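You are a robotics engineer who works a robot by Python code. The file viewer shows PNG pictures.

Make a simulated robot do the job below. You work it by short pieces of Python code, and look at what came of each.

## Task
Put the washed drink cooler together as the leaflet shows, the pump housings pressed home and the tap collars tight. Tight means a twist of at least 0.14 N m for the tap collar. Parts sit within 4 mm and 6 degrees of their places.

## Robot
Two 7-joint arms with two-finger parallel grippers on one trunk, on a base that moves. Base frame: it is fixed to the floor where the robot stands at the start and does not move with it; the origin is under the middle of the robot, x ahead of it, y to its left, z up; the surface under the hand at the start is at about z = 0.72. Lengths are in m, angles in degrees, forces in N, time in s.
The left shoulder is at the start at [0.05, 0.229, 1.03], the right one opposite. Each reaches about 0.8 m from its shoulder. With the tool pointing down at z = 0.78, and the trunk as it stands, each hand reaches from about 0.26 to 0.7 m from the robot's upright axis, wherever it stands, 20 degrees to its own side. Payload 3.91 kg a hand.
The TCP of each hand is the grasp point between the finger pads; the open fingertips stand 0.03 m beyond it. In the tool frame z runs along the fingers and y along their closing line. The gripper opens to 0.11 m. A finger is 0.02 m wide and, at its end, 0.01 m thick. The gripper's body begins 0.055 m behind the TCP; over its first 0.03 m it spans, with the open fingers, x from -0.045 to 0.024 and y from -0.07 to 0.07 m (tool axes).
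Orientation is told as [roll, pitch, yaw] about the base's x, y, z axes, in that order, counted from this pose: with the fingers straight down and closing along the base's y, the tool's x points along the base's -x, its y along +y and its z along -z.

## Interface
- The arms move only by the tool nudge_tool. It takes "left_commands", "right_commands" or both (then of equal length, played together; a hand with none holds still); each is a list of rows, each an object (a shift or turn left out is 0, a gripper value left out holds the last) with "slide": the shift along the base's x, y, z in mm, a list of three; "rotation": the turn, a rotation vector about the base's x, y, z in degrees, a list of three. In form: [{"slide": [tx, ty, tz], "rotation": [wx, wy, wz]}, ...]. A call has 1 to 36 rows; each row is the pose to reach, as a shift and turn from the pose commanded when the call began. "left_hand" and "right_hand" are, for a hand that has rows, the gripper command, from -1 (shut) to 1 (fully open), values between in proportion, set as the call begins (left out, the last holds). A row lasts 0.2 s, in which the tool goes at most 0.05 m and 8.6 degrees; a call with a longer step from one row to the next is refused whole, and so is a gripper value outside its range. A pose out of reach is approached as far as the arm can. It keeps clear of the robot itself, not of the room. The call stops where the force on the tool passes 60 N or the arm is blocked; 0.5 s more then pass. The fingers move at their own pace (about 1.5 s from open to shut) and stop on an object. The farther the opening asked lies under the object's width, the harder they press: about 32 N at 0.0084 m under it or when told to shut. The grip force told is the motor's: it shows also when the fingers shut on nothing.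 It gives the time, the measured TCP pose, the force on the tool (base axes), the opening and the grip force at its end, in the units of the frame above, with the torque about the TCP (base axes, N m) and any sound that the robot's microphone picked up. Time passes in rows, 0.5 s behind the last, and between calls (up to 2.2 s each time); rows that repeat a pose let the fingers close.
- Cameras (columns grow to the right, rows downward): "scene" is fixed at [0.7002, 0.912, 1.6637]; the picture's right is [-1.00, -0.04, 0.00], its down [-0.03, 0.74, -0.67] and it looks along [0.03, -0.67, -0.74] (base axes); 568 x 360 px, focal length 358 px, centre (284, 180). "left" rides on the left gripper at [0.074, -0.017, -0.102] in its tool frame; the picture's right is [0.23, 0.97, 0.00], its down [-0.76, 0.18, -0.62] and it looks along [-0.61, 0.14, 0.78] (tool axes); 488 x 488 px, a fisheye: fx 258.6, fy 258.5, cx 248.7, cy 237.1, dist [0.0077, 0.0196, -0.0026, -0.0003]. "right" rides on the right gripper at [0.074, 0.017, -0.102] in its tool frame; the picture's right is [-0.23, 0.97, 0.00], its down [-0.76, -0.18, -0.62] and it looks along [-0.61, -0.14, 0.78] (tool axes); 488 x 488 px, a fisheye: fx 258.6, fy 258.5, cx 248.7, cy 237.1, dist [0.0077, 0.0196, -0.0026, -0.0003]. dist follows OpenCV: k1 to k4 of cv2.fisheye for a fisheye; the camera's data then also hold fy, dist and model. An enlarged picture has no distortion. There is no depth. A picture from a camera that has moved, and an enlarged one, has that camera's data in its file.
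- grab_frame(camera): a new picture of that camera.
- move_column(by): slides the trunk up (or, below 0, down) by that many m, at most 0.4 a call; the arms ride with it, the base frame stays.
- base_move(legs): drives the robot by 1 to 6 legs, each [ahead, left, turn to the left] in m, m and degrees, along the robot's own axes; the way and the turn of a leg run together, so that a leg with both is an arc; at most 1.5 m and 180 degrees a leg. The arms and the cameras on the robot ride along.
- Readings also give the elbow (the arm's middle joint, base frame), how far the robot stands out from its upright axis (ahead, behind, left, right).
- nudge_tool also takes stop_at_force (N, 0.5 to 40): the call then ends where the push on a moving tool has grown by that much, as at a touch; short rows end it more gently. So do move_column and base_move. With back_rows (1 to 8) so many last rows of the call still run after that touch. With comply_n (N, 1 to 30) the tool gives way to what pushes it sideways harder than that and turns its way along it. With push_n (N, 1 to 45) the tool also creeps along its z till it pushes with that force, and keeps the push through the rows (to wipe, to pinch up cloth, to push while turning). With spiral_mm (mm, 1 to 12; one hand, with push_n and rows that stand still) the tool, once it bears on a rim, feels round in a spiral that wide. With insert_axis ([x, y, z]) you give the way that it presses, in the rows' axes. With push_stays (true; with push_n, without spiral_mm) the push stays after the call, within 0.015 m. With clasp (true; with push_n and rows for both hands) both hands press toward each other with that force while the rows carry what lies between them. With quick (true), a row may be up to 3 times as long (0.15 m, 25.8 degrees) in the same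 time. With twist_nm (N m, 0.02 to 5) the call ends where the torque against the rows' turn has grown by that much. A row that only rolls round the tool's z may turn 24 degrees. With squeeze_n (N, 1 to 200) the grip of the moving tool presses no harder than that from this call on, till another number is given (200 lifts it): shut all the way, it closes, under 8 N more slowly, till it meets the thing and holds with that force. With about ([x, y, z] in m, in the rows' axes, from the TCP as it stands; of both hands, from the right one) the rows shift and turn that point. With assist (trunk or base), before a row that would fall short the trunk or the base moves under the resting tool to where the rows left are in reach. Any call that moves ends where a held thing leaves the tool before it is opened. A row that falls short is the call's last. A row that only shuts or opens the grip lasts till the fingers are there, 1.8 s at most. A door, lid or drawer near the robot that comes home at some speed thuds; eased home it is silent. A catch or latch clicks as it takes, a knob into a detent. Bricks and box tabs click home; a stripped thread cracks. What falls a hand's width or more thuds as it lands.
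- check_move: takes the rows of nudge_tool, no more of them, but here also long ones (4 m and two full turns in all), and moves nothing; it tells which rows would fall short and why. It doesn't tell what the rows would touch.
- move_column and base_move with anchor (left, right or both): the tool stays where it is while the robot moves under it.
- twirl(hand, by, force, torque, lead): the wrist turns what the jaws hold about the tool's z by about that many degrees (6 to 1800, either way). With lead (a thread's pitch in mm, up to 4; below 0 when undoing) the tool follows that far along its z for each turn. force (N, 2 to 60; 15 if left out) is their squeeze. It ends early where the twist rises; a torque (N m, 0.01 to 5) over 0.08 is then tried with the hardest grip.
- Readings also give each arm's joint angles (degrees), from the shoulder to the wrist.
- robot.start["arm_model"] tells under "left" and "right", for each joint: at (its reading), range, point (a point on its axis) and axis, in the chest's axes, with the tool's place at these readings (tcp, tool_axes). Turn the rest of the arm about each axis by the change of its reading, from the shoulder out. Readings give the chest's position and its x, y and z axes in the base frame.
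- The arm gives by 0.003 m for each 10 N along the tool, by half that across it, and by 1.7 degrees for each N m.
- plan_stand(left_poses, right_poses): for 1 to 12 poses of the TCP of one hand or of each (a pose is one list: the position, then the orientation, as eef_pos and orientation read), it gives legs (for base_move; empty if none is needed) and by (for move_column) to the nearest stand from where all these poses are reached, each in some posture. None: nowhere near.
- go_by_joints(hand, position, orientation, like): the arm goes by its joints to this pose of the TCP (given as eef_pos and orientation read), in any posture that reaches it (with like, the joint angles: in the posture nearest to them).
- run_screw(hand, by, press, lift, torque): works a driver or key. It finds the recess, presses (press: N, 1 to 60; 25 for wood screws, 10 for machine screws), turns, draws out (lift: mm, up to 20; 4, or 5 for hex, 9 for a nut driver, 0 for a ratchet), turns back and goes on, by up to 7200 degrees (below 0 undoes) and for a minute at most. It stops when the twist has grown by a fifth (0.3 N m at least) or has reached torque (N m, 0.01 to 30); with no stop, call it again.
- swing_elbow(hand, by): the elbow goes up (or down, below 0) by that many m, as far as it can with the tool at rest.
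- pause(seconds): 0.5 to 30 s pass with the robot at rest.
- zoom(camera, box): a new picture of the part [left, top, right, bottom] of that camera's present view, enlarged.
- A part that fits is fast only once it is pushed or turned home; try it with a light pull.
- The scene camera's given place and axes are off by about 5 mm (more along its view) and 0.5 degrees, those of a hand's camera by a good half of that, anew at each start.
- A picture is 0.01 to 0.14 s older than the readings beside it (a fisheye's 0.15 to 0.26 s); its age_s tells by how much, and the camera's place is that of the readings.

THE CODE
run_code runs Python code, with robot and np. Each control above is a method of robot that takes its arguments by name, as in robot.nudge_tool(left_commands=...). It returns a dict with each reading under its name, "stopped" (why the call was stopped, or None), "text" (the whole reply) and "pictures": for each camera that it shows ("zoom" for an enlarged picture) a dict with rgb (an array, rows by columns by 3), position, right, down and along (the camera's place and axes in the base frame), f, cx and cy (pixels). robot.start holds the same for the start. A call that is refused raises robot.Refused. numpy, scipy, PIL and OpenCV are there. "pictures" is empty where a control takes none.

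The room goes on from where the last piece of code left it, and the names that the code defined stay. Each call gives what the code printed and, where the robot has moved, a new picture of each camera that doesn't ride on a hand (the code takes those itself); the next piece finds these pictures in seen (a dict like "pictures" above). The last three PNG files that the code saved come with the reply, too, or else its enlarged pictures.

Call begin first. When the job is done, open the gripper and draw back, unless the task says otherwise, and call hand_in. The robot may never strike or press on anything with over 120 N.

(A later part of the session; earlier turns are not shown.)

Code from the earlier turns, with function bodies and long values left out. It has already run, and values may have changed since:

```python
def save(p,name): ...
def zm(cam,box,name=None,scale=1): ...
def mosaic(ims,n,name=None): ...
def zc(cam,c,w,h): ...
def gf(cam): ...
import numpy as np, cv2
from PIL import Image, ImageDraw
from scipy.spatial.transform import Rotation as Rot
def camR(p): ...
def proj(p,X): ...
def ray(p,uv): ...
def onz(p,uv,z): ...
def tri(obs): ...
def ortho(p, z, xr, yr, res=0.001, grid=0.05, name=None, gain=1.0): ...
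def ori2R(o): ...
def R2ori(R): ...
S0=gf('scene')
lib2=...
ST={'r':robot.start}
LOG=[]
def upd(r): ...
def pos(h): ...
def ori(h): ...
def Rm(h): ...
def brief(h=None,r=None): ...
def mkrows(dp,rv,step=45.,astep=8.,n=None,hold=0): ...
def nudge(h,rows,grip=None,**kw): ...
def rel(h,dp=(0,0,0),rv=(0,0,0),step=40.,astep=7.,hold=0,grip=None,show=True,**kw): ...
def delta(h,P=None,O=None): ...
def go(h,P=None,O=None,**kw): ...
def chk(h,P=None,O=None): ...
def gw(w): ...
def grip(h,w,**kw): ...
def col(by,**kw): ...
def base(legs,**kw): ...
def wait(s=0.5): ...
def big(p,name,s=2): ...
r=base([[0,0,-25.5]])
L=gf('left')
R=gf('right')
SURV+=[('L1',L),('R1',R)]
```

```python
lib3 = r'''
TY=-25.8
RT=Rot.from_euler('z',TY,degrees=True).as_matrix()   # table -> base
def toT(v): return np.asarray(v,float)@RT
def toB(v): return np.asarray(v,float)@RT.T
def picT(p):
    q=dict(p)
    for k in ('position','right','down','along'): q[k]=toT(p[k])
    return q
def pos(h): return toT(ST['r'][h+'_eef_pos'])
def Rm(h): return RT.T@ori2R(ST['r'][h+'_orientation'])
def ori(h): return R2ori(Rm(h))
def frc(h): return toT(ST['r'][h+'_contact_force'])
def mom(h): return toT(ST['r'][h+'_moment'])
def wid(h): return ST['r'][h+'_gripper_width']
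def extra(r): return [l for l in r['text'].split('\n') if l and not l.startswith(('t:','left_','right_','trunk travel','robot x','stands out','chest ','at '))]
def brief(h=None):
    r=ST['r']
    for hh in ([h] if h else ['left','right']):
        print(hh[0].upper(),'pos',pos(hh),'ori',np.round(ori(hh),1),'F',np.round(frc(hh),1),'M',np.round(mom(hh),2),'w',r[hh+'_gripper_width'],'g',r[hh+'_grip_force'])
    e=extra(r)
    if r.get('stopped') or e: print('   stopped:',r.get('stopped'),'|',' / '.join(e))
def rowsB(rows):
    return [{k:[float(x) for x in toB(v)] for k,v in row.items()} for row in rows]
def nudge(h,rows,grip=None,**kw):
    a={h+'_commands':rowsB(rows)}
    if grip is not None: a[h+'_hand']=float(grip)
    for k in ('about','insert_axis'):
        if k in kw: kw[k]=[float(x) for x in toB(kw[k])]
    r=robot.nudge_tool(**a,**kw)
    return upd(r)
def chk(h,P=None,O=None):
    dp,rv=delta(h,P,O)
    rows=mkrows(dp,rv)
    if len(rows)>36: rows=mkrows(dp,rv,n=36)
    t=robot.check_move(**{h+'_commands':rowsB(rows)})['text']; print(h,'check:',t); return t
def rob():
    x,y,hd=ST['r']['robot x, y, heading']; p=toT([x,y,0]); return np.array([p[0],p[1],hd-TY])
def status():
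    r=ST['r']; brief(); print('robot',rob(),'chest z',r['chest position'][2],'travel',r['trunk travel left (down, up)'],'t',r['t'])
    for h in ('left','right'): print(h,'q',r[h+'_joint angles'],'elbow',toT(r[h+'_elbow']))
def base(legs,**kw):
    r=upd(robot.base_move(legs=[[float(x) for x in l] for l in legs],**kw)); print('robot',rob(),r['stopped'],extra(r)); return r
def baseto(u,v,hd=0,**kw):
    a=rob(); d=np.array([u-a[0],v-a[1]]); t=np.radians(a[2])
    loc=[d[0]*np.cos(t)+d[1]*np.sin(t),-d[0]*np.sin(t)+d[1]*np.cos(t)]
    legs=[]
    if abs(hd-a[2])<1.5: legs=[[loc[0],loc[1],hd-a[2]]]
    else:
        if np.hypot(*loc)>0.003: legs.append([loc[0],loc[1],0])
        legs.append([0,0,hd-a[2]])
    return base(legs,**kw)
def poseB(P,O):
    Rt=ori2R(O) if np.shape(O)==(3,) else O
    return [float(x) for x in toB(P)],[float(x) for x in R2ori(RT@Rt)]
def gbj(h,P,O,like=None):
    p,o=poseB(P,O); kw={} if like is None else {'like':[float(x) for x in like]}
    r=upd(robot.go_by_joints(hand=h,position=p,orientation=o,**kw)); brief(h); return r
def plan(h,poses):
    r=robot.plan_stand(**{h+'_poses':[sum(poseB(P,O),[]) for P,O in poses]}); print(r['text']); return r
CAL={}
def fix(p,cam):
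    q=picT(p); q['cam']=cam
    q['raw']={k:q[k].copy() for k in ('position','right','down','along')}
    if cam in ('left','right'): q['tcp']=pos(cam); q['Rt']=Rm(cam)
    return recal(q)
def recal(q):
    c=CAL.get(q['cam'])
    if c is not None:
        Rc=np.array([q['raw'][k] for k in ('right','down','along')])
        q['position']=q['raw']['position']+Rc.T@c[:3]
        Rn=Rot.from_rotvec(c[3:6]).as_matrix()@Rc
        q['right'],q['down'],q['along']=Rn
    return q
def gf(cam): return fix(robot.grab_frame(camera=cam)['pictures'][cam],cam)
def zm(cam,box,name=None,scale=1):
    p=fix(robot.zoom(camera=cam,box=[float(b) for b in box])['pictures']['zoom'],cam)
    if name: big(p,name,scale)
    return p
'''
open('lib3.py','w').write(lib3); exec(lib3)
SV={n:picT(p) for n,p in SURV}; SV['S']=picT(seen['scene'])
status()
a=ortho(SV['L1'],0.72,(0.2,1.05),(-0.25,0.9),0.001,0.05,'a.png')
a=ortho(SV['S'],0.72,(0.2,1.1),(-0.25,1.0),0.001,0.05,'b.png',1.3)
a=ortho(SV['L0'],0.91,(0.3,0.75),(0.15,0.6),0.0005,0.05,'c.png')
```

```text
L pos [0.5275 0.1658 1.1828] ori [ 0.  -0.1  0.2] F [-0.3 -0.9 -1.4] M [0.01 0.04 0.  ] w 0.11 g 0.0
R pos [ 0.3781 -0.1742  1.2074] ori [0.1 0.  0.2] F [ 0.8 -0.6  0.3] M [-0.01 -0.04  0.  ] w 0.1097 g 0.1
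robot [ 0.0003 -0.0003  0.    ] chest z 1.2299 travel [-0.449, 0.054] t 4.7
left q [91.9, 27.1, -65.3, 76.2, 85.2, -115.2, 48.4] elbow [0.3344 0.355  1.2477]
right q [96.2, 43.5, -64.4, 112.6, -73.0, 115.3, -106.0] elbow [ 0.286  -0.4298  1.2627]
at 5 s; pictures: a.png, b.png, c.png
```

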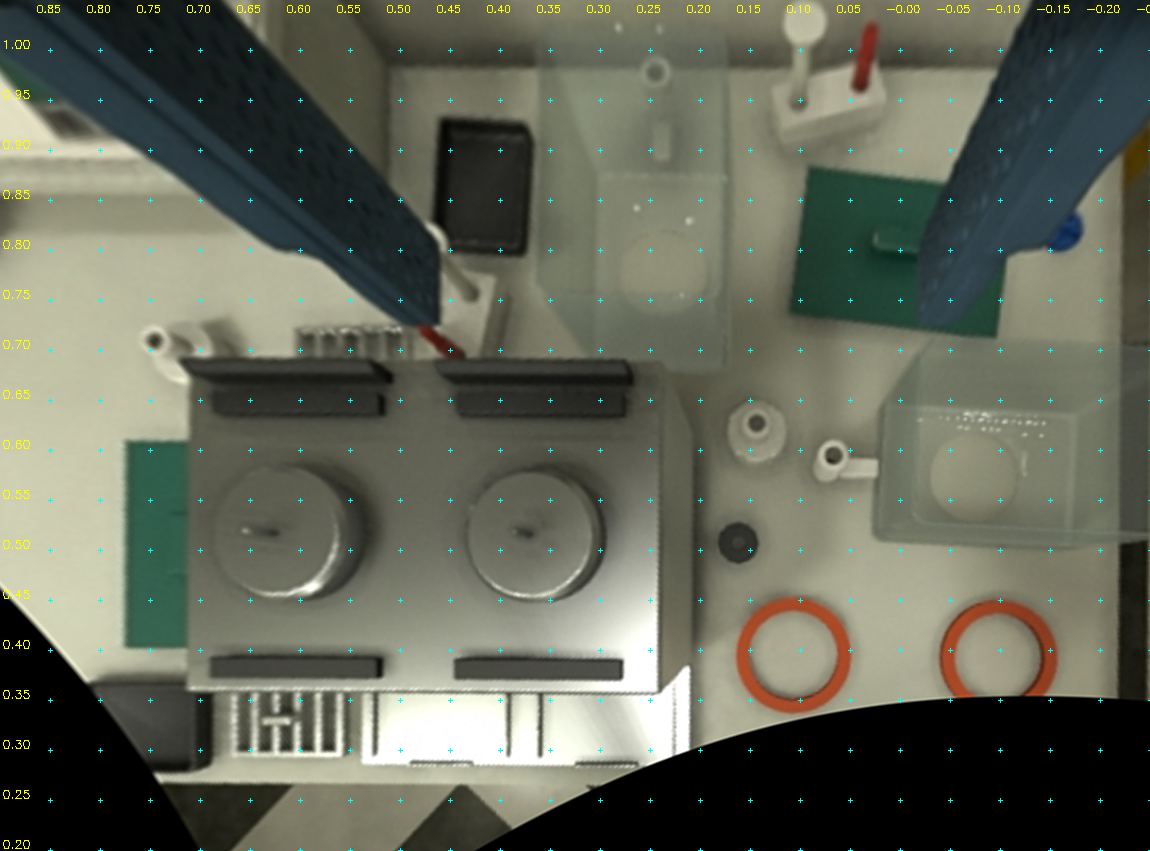

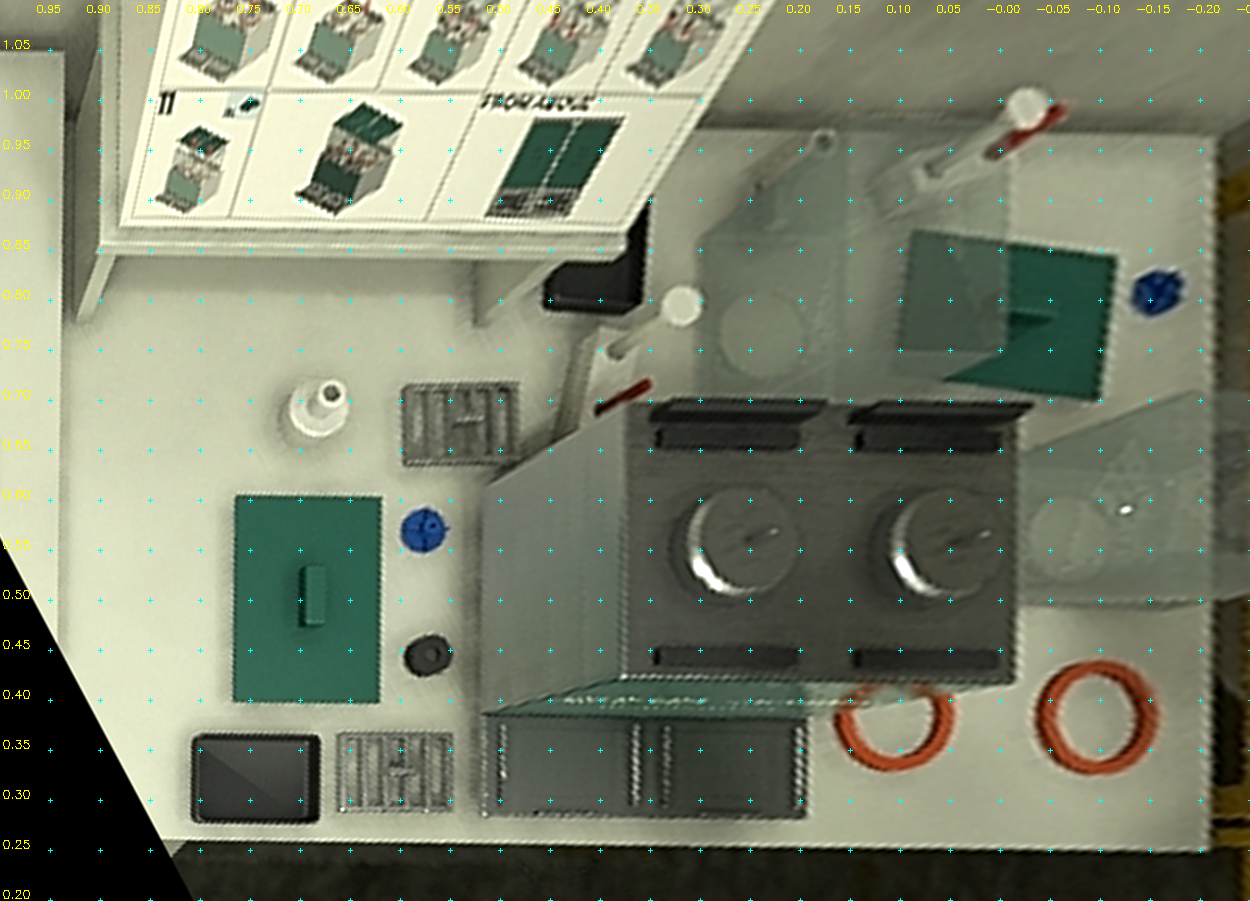

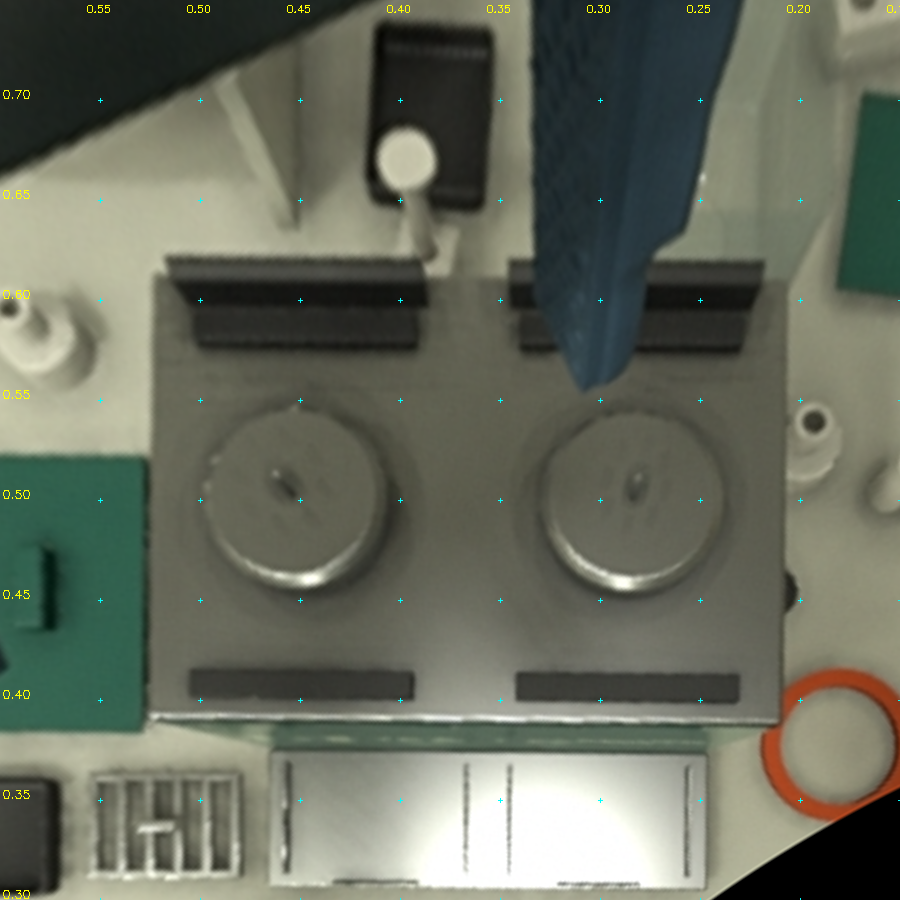

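```python
lib4 = r'''
def virt(p,P,half,N=600,up=None):
    o=np.asarray(p['position']); d=np.asarray(P,float)-o; D=np.linalg.norm(d); a=d/D
    if up is None: up=np.array([0,0,1.]) if abs(a[2])<0.85 else np.array([1.,0,0])
    r=np.cross(a,up); r/=np.linalg.norm(r); dn=np.cross(a,r)
    q={'position':o,'right':r,'down':dn,'along':a,'f':N/2*D/half,'cx':N/2,'cy':N/2}
    U,V=np.meshgrid(np.arange(N),np.arange(N))
    uv=proj(p,o+ray(q,np.stack([U,V],-1))).astype(np.float32)
    q['rgb']=cv2.remap(p['rgb'],uv[...,0],uv[...,1],cv2.INTER_CUBIC)
    q['src']=p
    return q
BASEPIC={}
def campose(cam):
    if cam=='scene':
        if cam not in BASEPIC: BASEPIC[cam]=gf(cam)
        return BASEPIC[cam]
    key=(tuple(pos(cam)),tuple(ori(cam)))
    if BASEPIC.get(cam+'k')!=key:
        BASEPIC[cam]=gf(cam); BASEPIC[cam+'k']=key
    return BASEPIC[cam]
def zat(cam,P,half):
    p=campose(cam); o=np.asarray(p['position']); d=np.asarray(P,float)-o; a=d/np.linalg.norm(d)
    e1=np.cross(a,[0.3,0.5,0.1]); e1/=np.linalg.norm(e1); e2=np.cross(a,e1)
    t=np.linspace(0,2*np.pi,24)
    uv=proj(p,np.asarray(P)+1.05*half*(np.outer(np.cos(t),e1)+np.outer(np.sin(t),e2)))
    H,W=p['rgb'].shape[:2]
    lo=np.clip(uv.min(0),0,[W-9,H-9]); hi=np.clip(uv.max(0),lo+8,[W,H])
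    return zm(cam,[lo[0],lo[1],hi[0],hi[1]])
def view(cam,P,half,N=600,up=None,name=None,gamma=None):
    q=virt(zat(cam,P,half),P,half,N,up)
    if name: show(q,name,gamma)
    return q
def enh(im,gamma=None):
    if gamma: im=(255*(im/255.)**gamma).astype(np.uint8)
    return im.copy()
def ticks(im,s=50):
    H,W=im.shape[:2]
    for x in range(0,W,s):
        cv2.line(im,(x,0),(x,6),(255,255,0),1)
        if x%(2*s)==0 and x: cv2.putText(im,str(x),(x-12,18),0,0.35,(255,255,0),1)
    for y in range(0,H,s):
        cv2.line(im,(0,y),(6,y),(255,255,0),1)
        if y%(2*s)==0 and y: cv2.putText(im,str(y),(8,y+4),0,0.35,(255,255,0),1)
    return im
def circ(c,r,n=90,axis=None):
    t=np.linspace(0,2*np.pi,n)
    if axis is None: e1,e2=np.array([1.,0,0]),np.array([0,1.,0])
    else:
        a=np.asarray(axis,float); a/=np.linalg.norm(a); e1=np.cross([0,1.,0],a); e1/=np.linalg.norm(e1); e2=np.cross(a,e1)
    return np.asarray(c,float)+r*(np.outer(np.cos(t),e1)+np.outer(np.sin(t),e2))
def rect(c,lu,lv,yaw=0):
    Rz=Rot.from_euler('z',yaw,degrees=True).as_matrix()
    k=np.array([[1,1,0],[1,-1,0],[-1,-1,0],[-1,1,0],[1,1,0]])*[lu/2,lv/2,0]
    k=np.vstack([np.linspace(k[i],k[i+1],12) for i in range(4)])
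    return np.asarray(c,float)+k@Rz.T
COLS=[(0,255,255),(255,0,255),(0,255,0),(255,255,0),(255,128,0),(80,160,255)]
def draw(q,curves=(),gamma=None,tk=True):
    im=enh(q['rgb'],gamma)
    for i,c in enumerate(curves):
        c=np.asarray(c,float); colr=COLS[i%len(COLS)]
        uv=np.clip(proj(q,c),-1e5,1e5)
        if c.ndim==1: cv2.drawMarker(im,tuple(int(round(x)) for x in uv),colr,cv2.MARKER_CROSS,9,1)
        else: cv2.polylines(im,[np.round(uv*16).astype(np.int32)],False,colr,1,cv2.LINE_AA,4)
    return ticks(im) if tk else im
def show(q,name,gamma=None,curves=()):
    Image.fromarray(draw(q,curves,gamma)).save(name)
def shows(qs,name,n=2,gamma=None,curves=()):
    return mosaic([draw(q,curves,gamma) for q in qs],n,name)
'''
open('lib4.py','w').write(lib4); exec(lib4)
RING=[np.array([0.39,0.105,0.725]),np.array([0.385,-0.097,0.725])]
go('left',[0.45,0.42,1.15],[0,0,0])
calR=[]
poses=[([0.40,-0.08,1.05],[0,0,0]),([0.40,-0.02,1.03],[0,0,45]),([0.38,-0.02,1.03],[0,0,90]),([0.38,-0.05,1.03],[0,0,-45]),([0.36,-0.05,1.03],[0,0,-80])]
for P,O in poses: chk('right',P,O)
go('right',*poses[0],hold=2)
q=[view('right',c,0.075) for c in RING]; shows(q,'a.png'); status()
```

```text
L pos [0.4512 0.4204 1.15  ] ori [-0.1 -0.1  0.1] F [ 0.2 -0.2  0.2] M [-0.03  0.01  0.01] w 0.11 g 0.0
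   stopped: None | left joints allow a turn about the tool's z of: [190.0, -150.0]
right check: every row is in reach
right check: every row is in reach
right check: right hand would fall short: row 11, 12 (row 11: joint 7 at its end (1 is at the shoulder); short by 0.009 m and 3.0 degrees; another posture of the arm reaches the last pose; with assist the robot looks for a place from which the rows are in reach)
right check: every row is in reach
right check: every row is in reach
R pos [ 0.3999 -0.0797  1.0509] ori [0.  0.1 0.2] F [-0.1  0.4  0.5] M [ 0.02  0.02 -0.03] w 0.1097 g 0.0
   stopped: None | right joints allow a turn about the tool's z of: [270.0, -70.0]
L pos [0.4513 0.42   1.15  ] ori [ 0.  -0.1  0.1] F [-0.2 -0.7  0.2] M [-0.01  0.02 -0.02] w 0.11 g 0.0
R pos [ 0.3999 -0.0797  1.0509] ori [0.  0.1 0.2] F [-0.1  0.4  0.5] M [ 0.02  0.02 -0.03] w 0.1097 g 0.0
   stopped: None | right joints allow a turn about the tool's z of: [270.0, -70.0]
robot [ 0.0003 -0.0003  0.    ] chest z 1.2294 travel [-0.449, 0.054] t 8.0
left q [100.9, 68.6, -84.1, 90.2, 94.2, -105.9, 22.5] elbow [0.1766 0.5142 1.2569]
right q [89.8, 30.9, -87.8, 110.3, -89.4, 92.1, -100.4] elbow [ 0.3271 -0.3702  1.2299]
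at 8 s; pictures: scene, a.png
```

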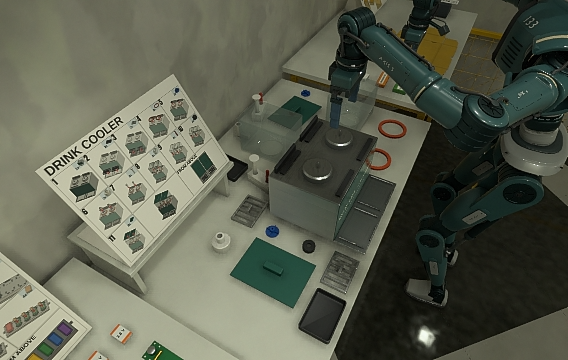

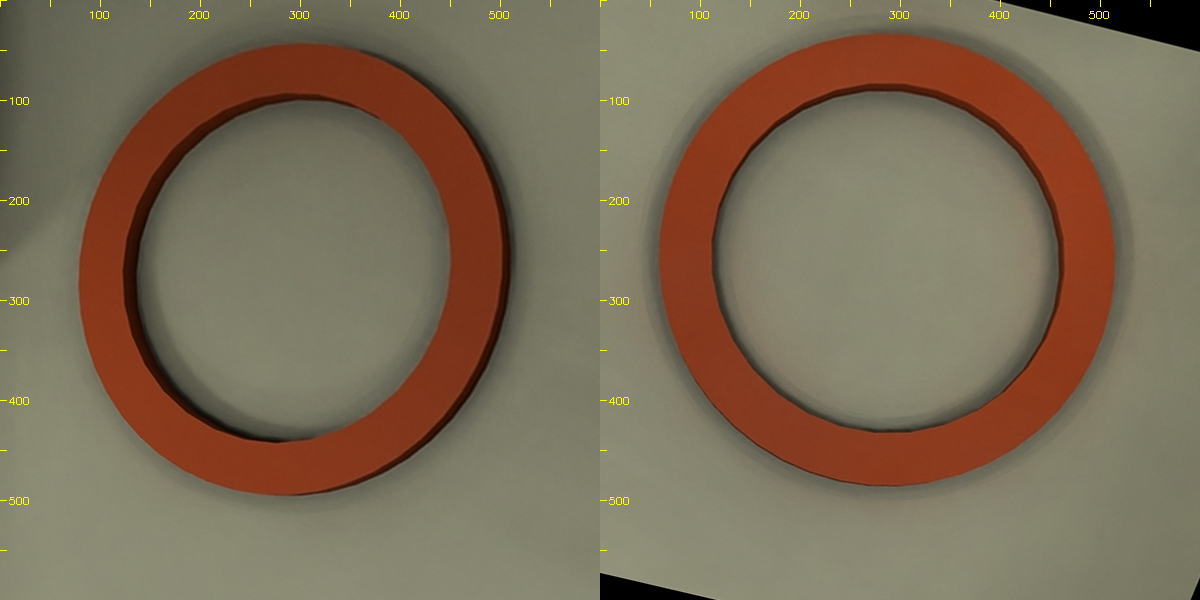

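```python
def grabrings(h,store):
    p=campose(h)
    for i,c in enumerate(RING):
        uv=proj(p,circ(c,0.06))
        if np.hypot(uv[:,0]-244,uv[:,1]-244).max()>290 or uv.min()<2 or uv.max()>486: 
            if np.mean((uv.min(1)>0)&(uv.max(1)<487))<0.5: continue
        z=zat(h,c,0.075); z['ring']=i; store.append(z)
grabrings('right',calR)
poses=[([0.38,-0.03,1.02],[0,0,55]),([0.40,0.0,1.02],[0,-15,20]),([0.36,-0.05,1.02],[0,20,0]),([0.38,-0.06,1.02],[0,0,-50]),([0.38,-0.09,1.02],[0,0,-100]),([0.38,-0.12,1.02],[0,0,-150]),([0.38,-0.09,1.02],[0,0,-80]),([0.36,-0.10,1.0],[-15,0,0]),([0.38,-0.10,0.88],[0,0,0]),([0.385,-0.11,0.84],[0,0,-30])]
for P,O in poses:
    t=chk('right',P,O)
    if 'every row' not in t: continue
    go('right',P,O,hold=3); grabrings('right',calR)
go('right',[0.38,-0.12,1.03],[0,0,0])
print(len(calR))
mosaic([cv2.resize(z['rgb'],(244,244)) for z in calR],5,'a.png');
```

```text
right check: every row is in reach
R pos [ 0.3802 -0.0295  1.0196] ori [-0.   0.1 54.7] F [-0.  -0.2 -0.1] M [-0.02  0.01  0.02] w 0.1097 g 0.0
   stopped: None | right joints allow a turn about the tool's z of: [320.0, -20.0]
right check: every row is in reach
R pos [ 0.3987 -0.0005  1.0215] ori [ -0.  -15.4  20.2] F [ 0.4 -0.1 -0.6] M [ 0.03 -0.01  0.04] w 0.1097 g 0.0
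   stopped: None | right joints allow a turn about the tool's z of: [290.0, -70.0]
right check: every row is in reach
R pos [ 0.3611 -0.0491  1.0196] ori [-0.1 20.1 -0.2] F [0.4 0.6 0.5] M [-0.01  0.02  0.  ] w 0.1097 g 0.0
   stopped: None | right joints allow a turn about the tool's z of: [310.0, -70.0]
right check: every row is in reach
R pos [ 0.3807 -0.06    1.0202] ori [  0.    0.1 -50.2] F [-0.4  0.   0.5] M [-0.    0.01  0.  ] w 0.1097 g 0.1
   stopped: None | right joints allow a turn about the tool's z of: [220.0, -120.0]
right check: every row is in reach
R pos [ 0.3782 -0.0899  1.0203] ori [   0.2    0.3 -100. ] F [-0.3 -0.   0.2] M [ 0.   -0.01 -0.02] w 0.1097 g 0.0
   stopped: None | right joints allow a turn about the tool's z of: [170.0, -170.0]
right check: every row is in reach
R pos [ 0.3809 -0.121   1.0184] ori [  -0.3   -0.1 -150. ] F [-0.6 -0.1  0.1] M [ 0.   -0.03  0.01] w 0.1097 g 0.1
   stopped: None | right joints allow a turn about the tool's z of: [120.0, -220.0]
right check: every row is in reach
R pos [ 0.3797 -0.091   1.0197] ori [ -0.   -0.1 -79.9] F [0.9 0.5 0.7] M [0.01 0.   0.  ] w 0.1097 g 0.0
   stopped: None | right joints allow a turn about the tool's z of: [190.0, -150.0]
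right check: every row is in reach
R pos [ 0.3594 -0.0976  1.0015] ori [-15.2   0.1   0.1] F [ 0.4 -0.   0.4] M [-0.01  0.03  0.01] w 0.1097 g 0.1
   stopped: None | right joints allow a turn about the tool's z of: [260.0, -80.0]
right check: every row is in reach
R pos [ 0.38   -0.1003  0.8798] ori [ 0.4 -0.3  0.1] F [ 0.1  0.  -1.1] M [-0.01  0.   -0.02] w 0.1097 g 0.0
   stopped: None | right joints allow a turn about the tool's z of: [300.0, -70.0]
right check: every row is in reach
R pos [ 0.3867 -0.1116  0.8417] ori [ -0.1   0.3 -30.1] F [ 0.   0.  -0.3] M [ 0.   -0.05 -0.03] w 0.1097 g 0.1
   stopped: None | right joints allow a turn about the tool's z of: [280.0, -100.0]
R pos [ 0.3795 -0.1169  1.029 ] ori [0. 0. 0.] F [ 0.1 -0.5 -0.9] M [-0.01 -0.    0.02] w 0.1097 g 0.1
   stopped: None | right joints allow a turn about the tool's z of: [270.0, -70.0]
20
at 32 s; pictures: scene, a.png
```

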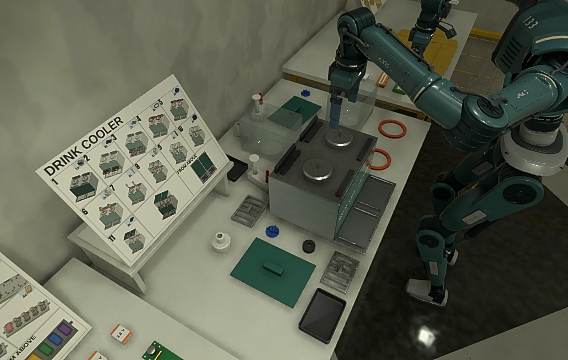

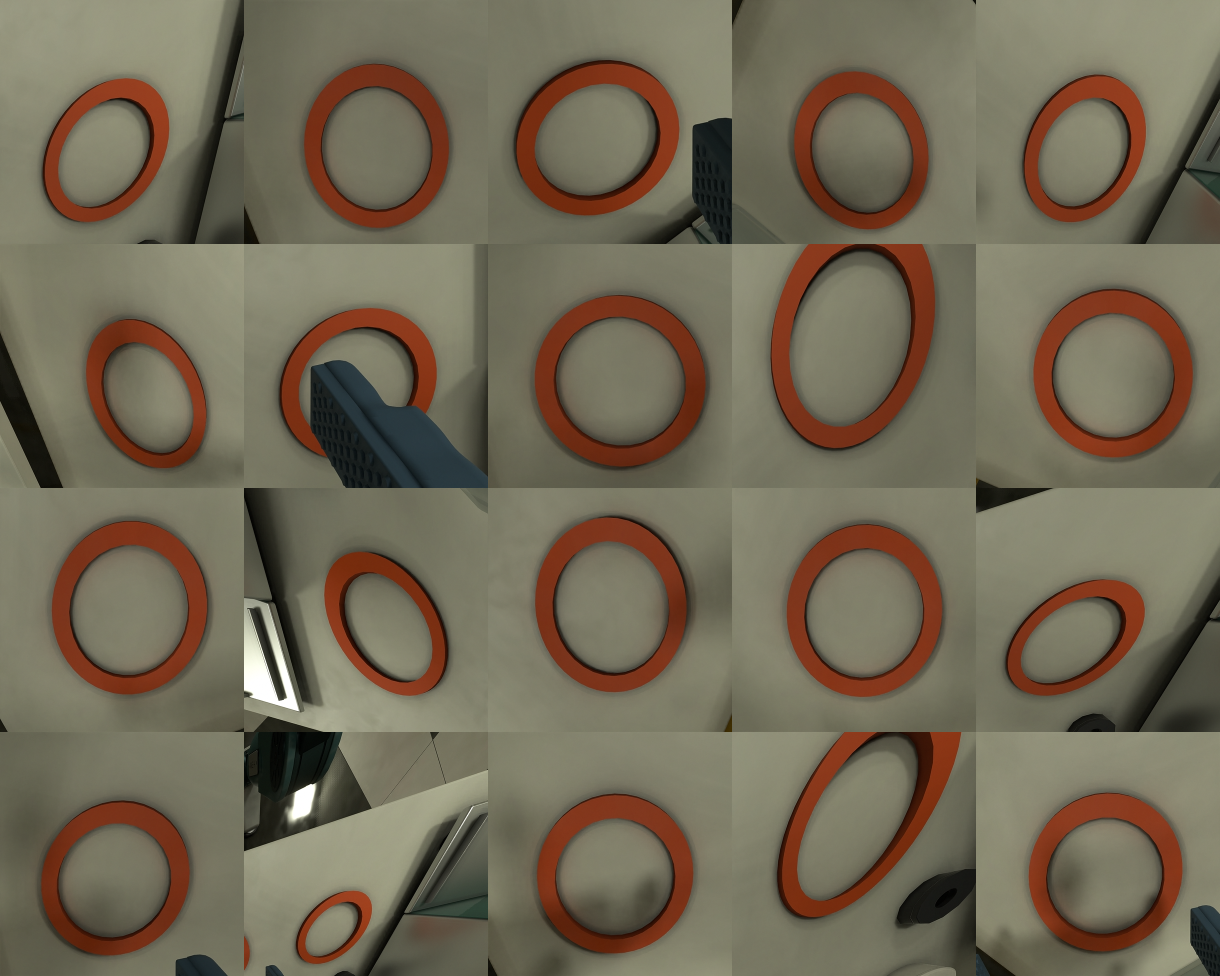

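```python
go('right',[0.30,-0.42,1.10],[0,0,0])
calL=[]
poses=[([0.40,0.12,1.06],[0,0,0]),([0.40,0.08,1.03],[0,0,-55]),([0.38,0.05,1.03],[0,0,-110]),([0.40,0.08,1.03],[0,-15,-20]),([0.38,0.08,1.03],[0,20,0]),([0.40,0.08,1.03],[0,0,50]),([0.40,0.10,1.03],[0,0,100]),([0.40,0.12,1.03],[0,0,150]),([0.40,0.10,1.03],[0,0,80]),([0.38,0.08,1.01],[15,0,0]),([0.38,0.07,1.0],[0,0,0]),([0.37,0.07,0.88],[0,0,0]),([0.37,0.07,0.85],[0,0,-25])]
for P,O in poses:
    t=chk('left',P,O)
    if 'every row' not in t: continue
    go('left',P,O,hold=3); grabrings('left',calL)
go('left',[0.37,0.08,1.05],[0,0,0])
print(len(calL))
mosaic([cv2.resize(z['rgb'],(200,200)) for z in calL],6,'a.png');
```

```text
R pos [ 0.2984 -0.4215  1.1002] ori [ 0.1  0.  -0.1] F [-0.4 -0.2  0.3] M [ 0.    0.   -0.04] w 0.1097 g 0.1
   stopped: None | right joints allow a turn about the tool's z of: [320.0, -20.0]
left check: every row is in reach
L pos [0.3995 0.1189 1.0578] ori [ 0.  -0.1  0.1] F [0.1 0.6 0.5] M [0.02 0.02 0.03] w 0.11 g 0.1
   stopped: None | left joints allow a turn about the tool's z of: [240.0, -90.0]
left check: every row is in reach
L pos [0.3985 0.0817 1.0314] ori [  0.    0.2 -55.4] F [-0.1 -0.8  0.9] M [-0.04  0.02  0.01] w 0.11 g 0.1
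   stopped: None | left joints allow a turn about the tool's z of: [190.0, -140.0]
left check: every row is in reach
L pos [0.3824 0.0481 1.0286] ori [   0.1    0.3 -109.9] F [ 0.2 -0.8 -0.4] M [-0.01  0.04 -0.02] w 0.11 g 0.1
   stopped: None | left joints allow a turn about the tool's z of: [140.0, -190.0]
left check: every row is in reach
L pos [0.3996 0.0823 1.0314] ori [  0.  -15.3 -19.8] F [-1.2 -0.  -0.3] M [ 0.01 -0.03  0.  ] w 0.11 g 0.1
   stopped: None | left joints allow a turn about the tool's z of: [240.0, -110.0]
left check: every row is in reach
L pos [0.3797 0.0786 1.0297] ori [-0.2 20.4 -0.4] F [ 0.2 -0.6  0.6] M [-0.01 -0.02  0.03] w 0.11 g 0.0
   stopped: None | left joints allow a turn about the tool's z of: [240.0, -100.0]
left check: every row is in reach
L pos [0.4003 0.0808 1.0301] ori [-0.1 -0.5 50.3] F [0.6 0.2 0.3] M [ 0.01 -0.04 -0.02] w 0.11 g 0.0
   stopped: None | left joints allow a turn about the tool's z of: [300.0, -40.0]
left check: every row is in reach
L pos [0.4011 0.0996 1.0286] ori [ 0.1  0.6 99.3] F [-0.4  0.4 -0.1] M [ 0.   -0.01  0.  ] w 0.11 g 0.0
   stopped: None | left joints allow a turn about the tool's z of: [350.0, 0.0]
left check: left hand would fall short: row 1, 2, 3, 4, 5, 6, 7 (row 1: joint 6, 7 at its end (1 is at the shoulder); short by 0.003 m and 8.0 degrees; another posture of the arm reaches the last pose; with assist the robot looks for a place from which the rows are in reach)
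left check: every row is in reach
L pos [0.3981 0.0999 1.0299] ori [-0.2 -0.3 80.4] F [-0.5 -0.2 -0.1] M [-0.   -0.01  0.02] w 0.11 g 0.0
   stopped: None | left joints allow a turn about the tool's z of: [330.0, -10.0]
left check: every row is in reach
L pos [0.3802 0.0799 1.011 ] ori [14.9 -0.4  0.2] F [-0.2  0.7  0.1] M [-0.02 -0.03  0.  ] w 0.11 g 0.0
   stopped: None | left joints allow a turn about the tool's z of: [250.0, -80.0]
left check: every row is in reach
L pos [0.3808 0.071  1.0006] ori [ 0.1  0.3 -0.1] F [-0.4  0.5  0.4] M [ 0.   -0.01  0.02] w 0.11 g 0.2
   stopped: None | left joints allow a turn about the tool's z of: [250.0, -90.0]
left check: every row is in reach
L pos [0.3689 0.0688 0.8784] ori [ 0.3 -0.1 -0.3] F [-0.3  0.2  0.3] M [ 0.02  0.02 -0.01] w 0.11 g 0.0
   stopped: None | left joints allow a turn about the tool's z of: [260.0, -90.0]
left check: every row is in reach
L pos [0.3696 0.0696 0.8512] ori [ -0.2   0.  -24.7] F [ 0.4 -0.3 -0.2] M [-0.01 -0.04  0.  ] w 0.11 g 0.1
   stopped: None | left joints allow a turn about the tool's z of: [230.0, -150.0]
L pos [0.371  0.0811 1.05  ] ori [-0.2  0.2  0. ] F [0.2 0.1 0.4] M [-0.02  0.    0.04] w 0.11 g 0.0
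   stopped: None | left joints allow a turn about the tool's z of: [250.0, -90.0]
23
at 62 s; pictures: scene, a.png
```

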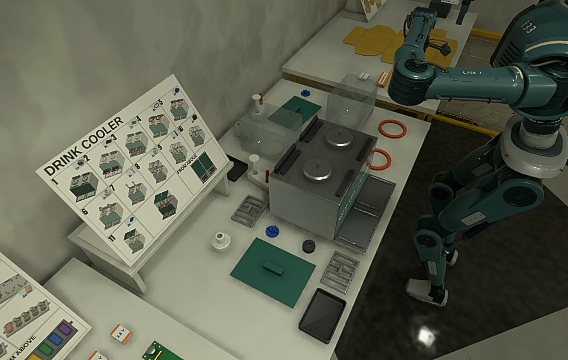

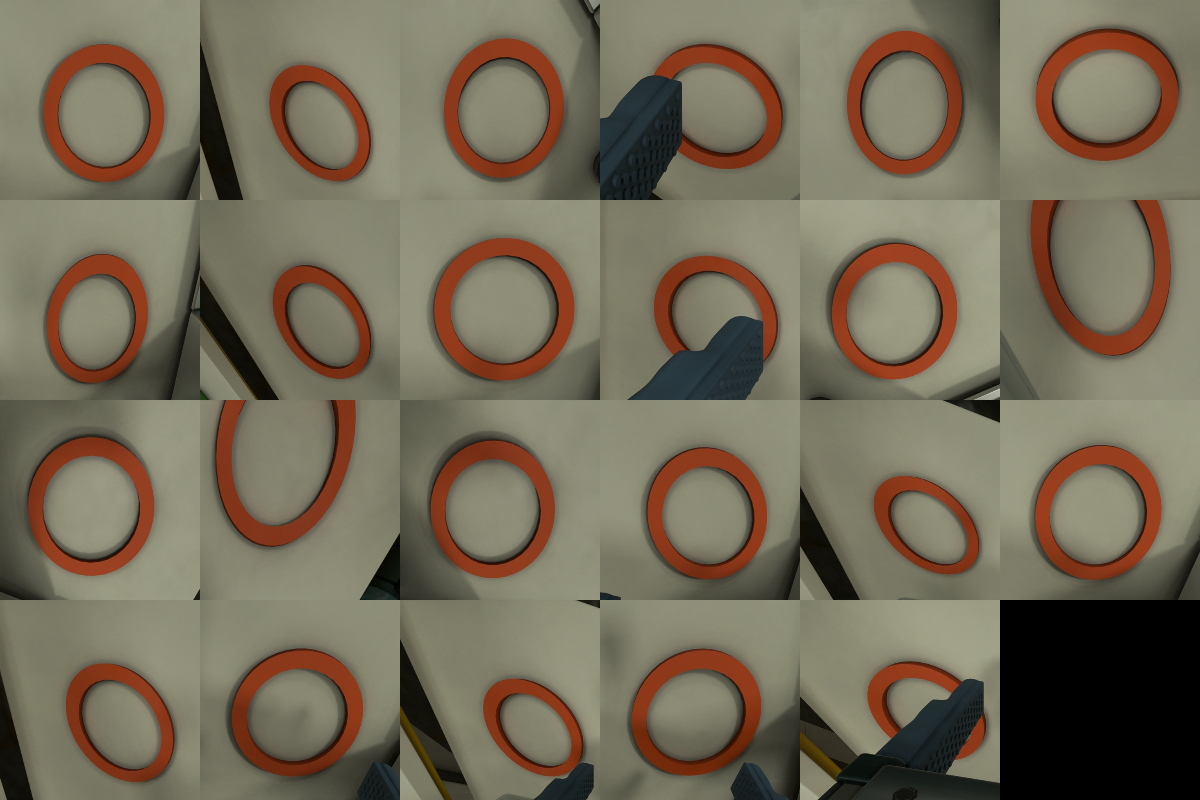

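```python
from scipy.optimize import least_squares
from scipy import ndimage as ndi
def redmask(im):
    f=im.astype(float)+1
    return ((f[...,0]/(f[...,1]+3))>1.6)&(f[...,0]>25)
def ringpts(z):
    im=z['rgb']; m=redmask(im)
    lab,n=ndi.label(m); s=ndi.sum(m,lab,range(1,n+1)); m=lab==(1+np.argmax(s))
    f=im.astype(float); blue=ndi.binary_dilation((f[...,2]>f[...,0]+3),iterations=6)
    sm=cv2.GaussianBlur(m.astype(np.float32),(0,0),1.0)
    cs,_=cv2.findContours(m.astype(np.uint8),cv2.RETR_LIST,cv2.CHAIN_APPROX_NONE)
    P=np.vstack([c[:,0] for c in cs if len(c)>50]).astype(float)
    ok=(P.min(1)>4)&(P.max(1)<483)&~blue[P[:,1].astype(int),P[:,0].astype(int)]
    P=P[ok][::6]
    gy,gx=np.gradient(sm); i,j=P[:,1].astype(int),P[:,0].astype(int)
    g=np.stack([gx[i,j],gy[i,j]],1); gn=(g**2).sum(1)+1e-6
    return P+g*((0.5-sm[i,j])/gn)[:,None]
data=[(z,ringpts(z)) for z in calR+calL]
def res(x,ret=False):
    CAL['right']=x[0:6]; CAL['left']=x[6:12]
    cs=x[12:16].reshape(2,2); z0,z1,Ro,Ri=x[16:20]
    out=[]
    for z,P in data:
        recal(z); c=cs[z['ring']]
        r=np.array([np.linalg.norm(onz(z,P+x[20],zz)[:,:2]-c,axis=1) for zz in (z0,z1)])
        outer=r.mean(0)>(Ro+Ri)/2
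        out.append(np.where(outer,r.min(0)-Ro,r.max(0)-Ri)*1000)
    if ret: return out
    return np.concatenate(out+[x[[0,1,2,6,7,8]]/0.003,x[[3,4,5,9,10,11]]/0.006,[x[20]*3]])
x0=np.r_[np.zeros(12),0.395,0.105,0.394,-0.093,0.72,0.727,0.057,0.044,0]
s=least_squares(res,x0,loss='soft_l1',f_scale=0.3,x_scale=np.r_[np.ones(20)*1e-3,0.3])
print(s.x[:6]*1000,s.x[6:12]*1000,s.x[12:]*1000)
o=res(s.x,True); print(np.round([np.sqrt(np.mean(a**2)) for a in o],2))
```

```text
[ 0.6973 -0.4222 -0.6895 -0.167  -1.3579  6.8716] [-2.705   0.2175  0.2141  1.2799 -9.5825  4.8814] [ 395.2755  108.9726  393.9386  -93.2623  722.7614  729.8516   56.7092   43.8408 1523.1466]
[1.19 1.08 0.32 0.22 0.51 0.46 1.27 0.97 0.64 0.43 0.19 0.46 0.54 0.48 0.36 0.38 0.27 0.42 0.55 0.29 0.21 0.22 0.62 0.48 0.45 0.56 0.24 0.14 1.36 1.33 0.71
 1.18 0.25 0.17 0.2  1.35 0.81 0.24 0.24 0.79 1.48 0.31 0.47]
at 62 s; pictures: none, as the robot has not moved
```

```python
xs=s.x.copy()
def ringfit(z,P=None,zz=(0.7225,0.73),Ro=0.0568,Ri=0.0439):
    if P is None: P=ringpts(z)
    recal(z)
    Q=[onz(z,P+0.5,t)[:,:2] for t in zz]
    def f(c):
        r=np.array([np.linalg.norm(q-c[:2],axis=1) for q in Q]); outer=r.mean(0)>(Ro+Ri)/2
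        return np.where(outer,r.min(0)-c[2],r.max(0)-c[3])*1000
    t=least_squares(f,np.r_[xs[12:16].reshape(2,2)[z['ring']],Ro,Ri],loss='soft_l1',f_scale=0.2,x_scale=1e-3)
    return t.x*1000,np.sqrt(np.mean(t.fun**2))
for i,(z,P) in enumerate(data):
    x,e=ringfit(z,P); print(i,z['cam'],z['ring'],np.round(x,1),round(e,2),np.round(z['tcp'],3),np.round(R2ori(z['Rt'])),z['age_s'])
for k in range(5):
    z=zat('left',RING[0],0.075); z['ring']=0
    print(np.round(ringfit(z)[0],2),z['raw']['position'],z['raw']['along'],pos('left'))
    if k>0: wait(0.5)
```

```text
0 right 0 [396.4 108.3  56.5  43.8] 0.11 [ 0.4   -0.08   1.051] [0. 0. 0.] 0.187
1 right 1 [395.  -93.8  56.7  43.8] 0.09 [ 0.4   -0.08   1.051] [0. 0. 0.] 0.187
2 right 0 [395.7 108.3  56.6  43.7] 0.1 [ 0.38  -0.029  1.02 ] [-0.  0. 55.] 0.159
3 right 1 [394.1 -93.8  56.8  44. ] 0.09 [ 0.38  -0.029  1.02 ] [-0.  0. 55.] 0.159
4 right 0 [394.8 109.   56.7  43.9] 0.12 [ 0.399 -0.001  1.022] [ -0. -15.  20.] 0.164
5 right 1 [393.9 -94.   57.   44.1] 0.1 [ 0.399 -0.001  1.022] [ -0. -15.  20.] 0.164
6 right 0 [395.2 110.3  56.7  43.9] 0.11 [ 0.361 -0.049  1.02 ] [-0. 20. -0.] 0.168
7 right 1 [393.7 -92.2  56.7  43.8] 0.09 [ 0.361 -0.049  1.02 ] [-0. 20. -0.] 0.168
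8 right 0 [395.  109.9  56.8  44. ] 0.12 [ 0.381 -0.06   1.02 ] [  0.   0. -50.] 0.173
9 right 1 [394.  -92.9  56.8  43.9] 0.1 [ 0.381 -0.06   1.02 ] [  0.   0. -50.] 0.173
10 right 1 [393.5 -92.7  56.6  43.8] 0.1 [ 0.378 -0.09   1.02 ] [   0.    0. -100.] 0.179
11 right 0 [395.6 109.9  56.8  44.1] 0.17 [ 0.381 -0.121  1.018] [  -0.   -0. -150.] 0.184
12 right 1 [394.9 -92.8  56.7  43.9] 0.14 [ 0.381 -0.121  1.018] [  -0.   -0. -150.] 0.184
13 right 1 [393.4 -92.2  56.6  43.8] 0.09 [ 0.38  -0.091  1.02 ] [ -0.  -0. -80.] 0.191
14 right 0 [394.7 108.   56.4  43.7] 0.13 [ 0.359 -0.098  1.002] [-15.   0.   0.] 0.165
15 right 1 [393.2 -94.   56.6  43.8] 0.09 [ 0.359 -0.098  1.002] [-15.   0.   0.] 0.165
16 right 0 [394.1 108.1  56.4  43.7] 0.19 [ 0.38 -0.1   0.88] [ 0. -0.  0.] 0.168
17 right 1 [393.1 -94.   56.7  43.8] 0.11 [ 0.38 -0.1   0.88] [ 0. -0.  0.] 0.168
18 right 0 [394.6 108.1  56.4  43.6] 0.12 [ 0.387 -0.112  0.842] [ -0.   0. -30.] 0.172
19 right 1 [393.4 -93.5  56.4  43.6] 0.12 [ 0.387 -0.112  0.842] [ -0.   0. -30.] 0.172
20 left 0 [395.2 108.4  56.7  43.9] 0.14 [0.399 0.119 1.058] [ 0. -0.  0.] 0.23
21 left 1 [393.8 -93.9  56.6  44. ] 0.13 [0.399 0.119 1.058] [ 0. -0.  0.] 0.23
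22 left 0 [394.  108.6  56.6  43.8] 0.16 [0.398 0.082 1.031] [  0.   0. -55.] 0.218
23 left 1 [392.8 -93.6  56.6  43.9] 0.1 [0.398 0.082 1.031] [  0.   0. -55.] 0.218
24 left 0 [394.5 108.9  56.8  44. ] 0.1 [0.382 0.048 1.029] [   0.    0. -110.] 0.224
25 left 1 [393.3 -93.6  56.7  43.9] 0.12 [0.382 0.048 1.029] [   0.    0. -110.] 0.224
26 left 0 [395.1 108.5  56.6  43.9] 0.13 [0.4   0.082 1.031] [  0. -15. -20.] 0.231
27 left 1 [393.5 -93.6  56.5  43.9] 0.11 [0.4   0.082 1.031] [  0. -15. -20.] 0.231
28 left 0 [395.  110.5  56.9  44.1] 0.12 [0.38  0.079 1.03 ] [-0. 20. -0.] 0.236
29 left 1 [393.1 -92.1  56.5  43.8] 0.11 [0.38  0.079 1.03 ] [-0. 20. -0.] 0.236
30 left 0 [394.5 108.4  56.6  43.9] 0.12 [0.4   0.081 1.03 ] [-0. -0. 50.] 0.241
31 left 1 [392.6 -93.7  56.4  43.7] 0.1 [0.4   0.081 1.03 ] [-0. -0. 50.] 0.241
32 left 0 [396.  108.6  56.6  43.9] 0.13 [0.401 0.1   1.029] [ 0.  1. 99.] 0.238
33 left 1 [394.5 -93.4  56.6  43.9] 0.14 [0.401 0.1   1.029] [ 0.  1. 99.] 0.238
34 left 0 [395.5 108.6  56.5  43.8] 0.12 [0.398 0.1   1.03 ] [-0. -0. 80.] 0.218
35 left 0 [394.5 106.7  56.5  43.8] 0.13 [0.38  0.08  1.011] [15. -0.  0.] 0.225
36 left 1 [393.2 -94.8  56.3  43.7] 0.12 [0.38  0.08  1.011] [15. -0.  0.] 0.225
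37 left 0 [394.8 108.5  56.8  44. ] 0.13 [0.381 0.071 1.001] [ 0.  0. -0.] 0.228
38 left 1 [393.4 -93.7  56.4  43.8] 0.11 [0.381 0.071 1.001] [ 0.  0. -0.] 0.228
39 left 0 [396.  108.9  56.6  43.8] 0.15 [0.369 0.069 0.878] [ 0. -0. -0.] 0.232
40 left 1 [394.2 -91.8  56.   43.5] 0.17 [0.369 0.069 0.878] [ 0. -0. -0.] 0.232
41 left 0 [394.5 108.5  56.6  43.9] 0.12 [0.37  0.07  0.851] [ -0.   0. -25.] 0.235
42 left 1 [393.4 -93.1  56.2  43.5] 0.08 [0.37  0.07  0.851] [ -0.   0. -25.] 0.235
[393.54 108.07  56.93  44.06] [0.2979 0.0639 1.1518] [ 0.606   0.1381 -0.7834] [0.371  0.0811 1.05  ]
[393.54 108.06  56.93  44.07] [0.2979 0.0639 1.1518] [ 0.606   0.1381 -0.7834] [0.371  0.0811 1.05  ]
[395.53 108.83  56.65  43.88] [0.2981 0.064  1.1514] [ 0.6055  0.1381 -0.7837] [0.3712 0.0811 1.0495]
[395.67 108.73  56.65  43.9 ] [0.298  0.064  1.1515] [ 0.606   0.1377 -0.7835] [0.3711 0.081  1.0497]
[395.69 108.74  56.65  43.89] [0.298  0.064  1.1515] [ 0.6061  0.1377 -0.7834] [0.3711 0.081  1.0497]
at 64 s; pictures: scene, 158_zoom.png, 161_zoom.png, 163_zoom.png
```

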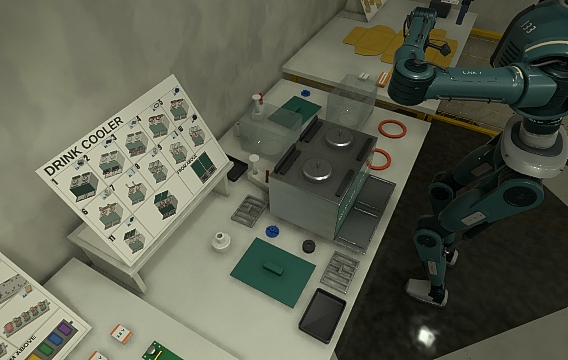

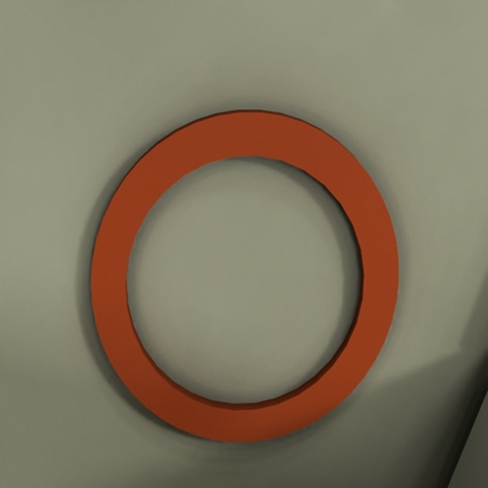

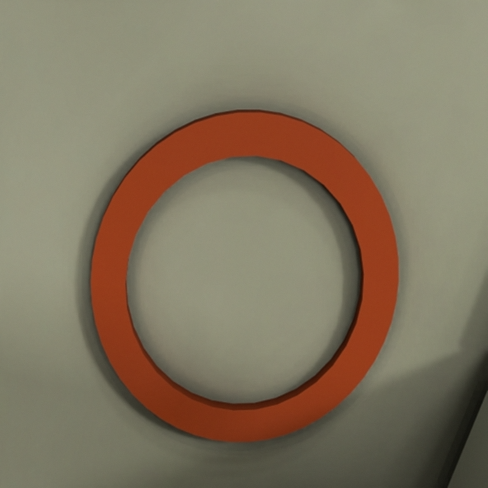

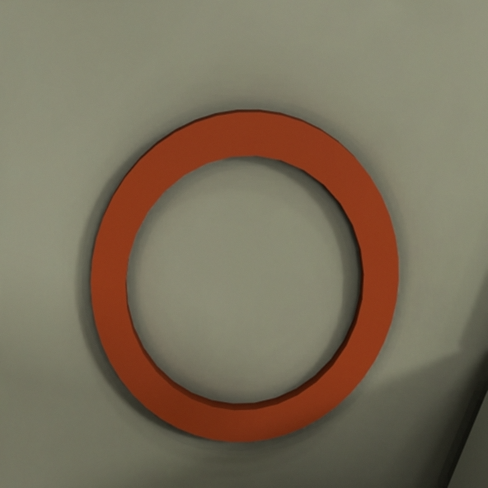

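```python
keys=[]; 
for z,P in data:
    k=(z['cam'],)+tuple(np.round(z['tcp'],4))
    if k not in keys: keys.append(k)
    z['k']=keys.index(k)
def res2(x,ret=False):
    CAL['right']=x[0:6]; CAL['left']=x[6:12]
    cs=x[12:16].reshape(2,2); z0,z1,Ro,Ri=x[16:20]; nu=x[20:].reshape(-1,6)
    out=[]
    for z,P in data:
        recal(z); c=cs[z['ring']]; n=nu[z['k']]
        d=ray(z,P[::3]+0.5)@Rot.from_rotvec(n[3:]).as_matrix().T; o=z['position']+n[:3]
        r=np.array([np.linalg.norm((o+d*((zz-o[2])/d[:,2])[:,None])[:,:2]-c,axis=1) for zz in (z0,z1)])
        outer=r.mean(0)>(Ro+Ri)/2
        out.append(np.where(outer,r.min(0)-Ro,r.max(0)-Ri)*1000/0.4)
    if ret: return out
    return np.concatenate(out+[x[[0,1,2,6,7,8]]/0.003,x[[3,4,5,9,10,11]]/0.006,(nu/np.array([4e-4]*3+[1.5e-3]*3)).ravel()])
s2=least_squares(res2,np.r_[xs[:20],np.zeros(6*len(keys))],loss='soft_l1',f_scale=2,x_scale=1e-3,max_nfev=15)
x=s2.x; res2(x); print(x[:6]*1000,x[6:12]*1000,x[12:20]*1000)
print(np.round(x[20:].reshape(-1,6).std(0)*1000,2))
CAL['right']=x[0:6].copy(); CAL['left']=x[6:12].copy(); BASEPIC.clear()
RING=[np.r_[x[12:14],0.725],np.r_[x[14:16],0.725]]
def mv(h,P=None,O=None,**kw):
    kw.setdefault('hold',2); r=go(h,P,O,**kw); return r
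def settle(): 
    wait(0.6); BASEPIC.pop('leftk',None); BASEPIC.pop('rightk',None)
mv('left',[0.42,0.37,1.08],[0,0,0]); settle()
V1={'drumL':view('left',[0.50,0.45,0.93],0.09),'drumR':view('left',[0.50,0.285,0.93],0.09),'shelf':view('left',[0.335,0.365,0.73],0.18)}
shows([V1['drumL'],V1['drumR']],'a.png',gamma=0.8); show(V1['shelf'],'b.png')
```

```text
[-0.0251 -1.6738 -0.6055  3.1601 -2.1055  3.2413] [-0.4985  0.6458  0.7626  0.3149 -4.89    5.6709] [395.5344 109.1276 393.8028 -93.6143 721.413  728.6831  56.8057  43.9416]
[0.23 0.28 0.5  1.19 1.21 1.27]
L pos [0.4196 0.3687 1.0807] ori [-0.1 -0.1 -0.2] F [-0.5 -0.6 -0.5] M [ 0.01 -0.02  0.02] w 0.11 g 0.0
   stopped: None | left joints allow a turn about the tool's z of: [200.0, -130.0]
at 66 s; pictures: scene, a.png, b.png
```

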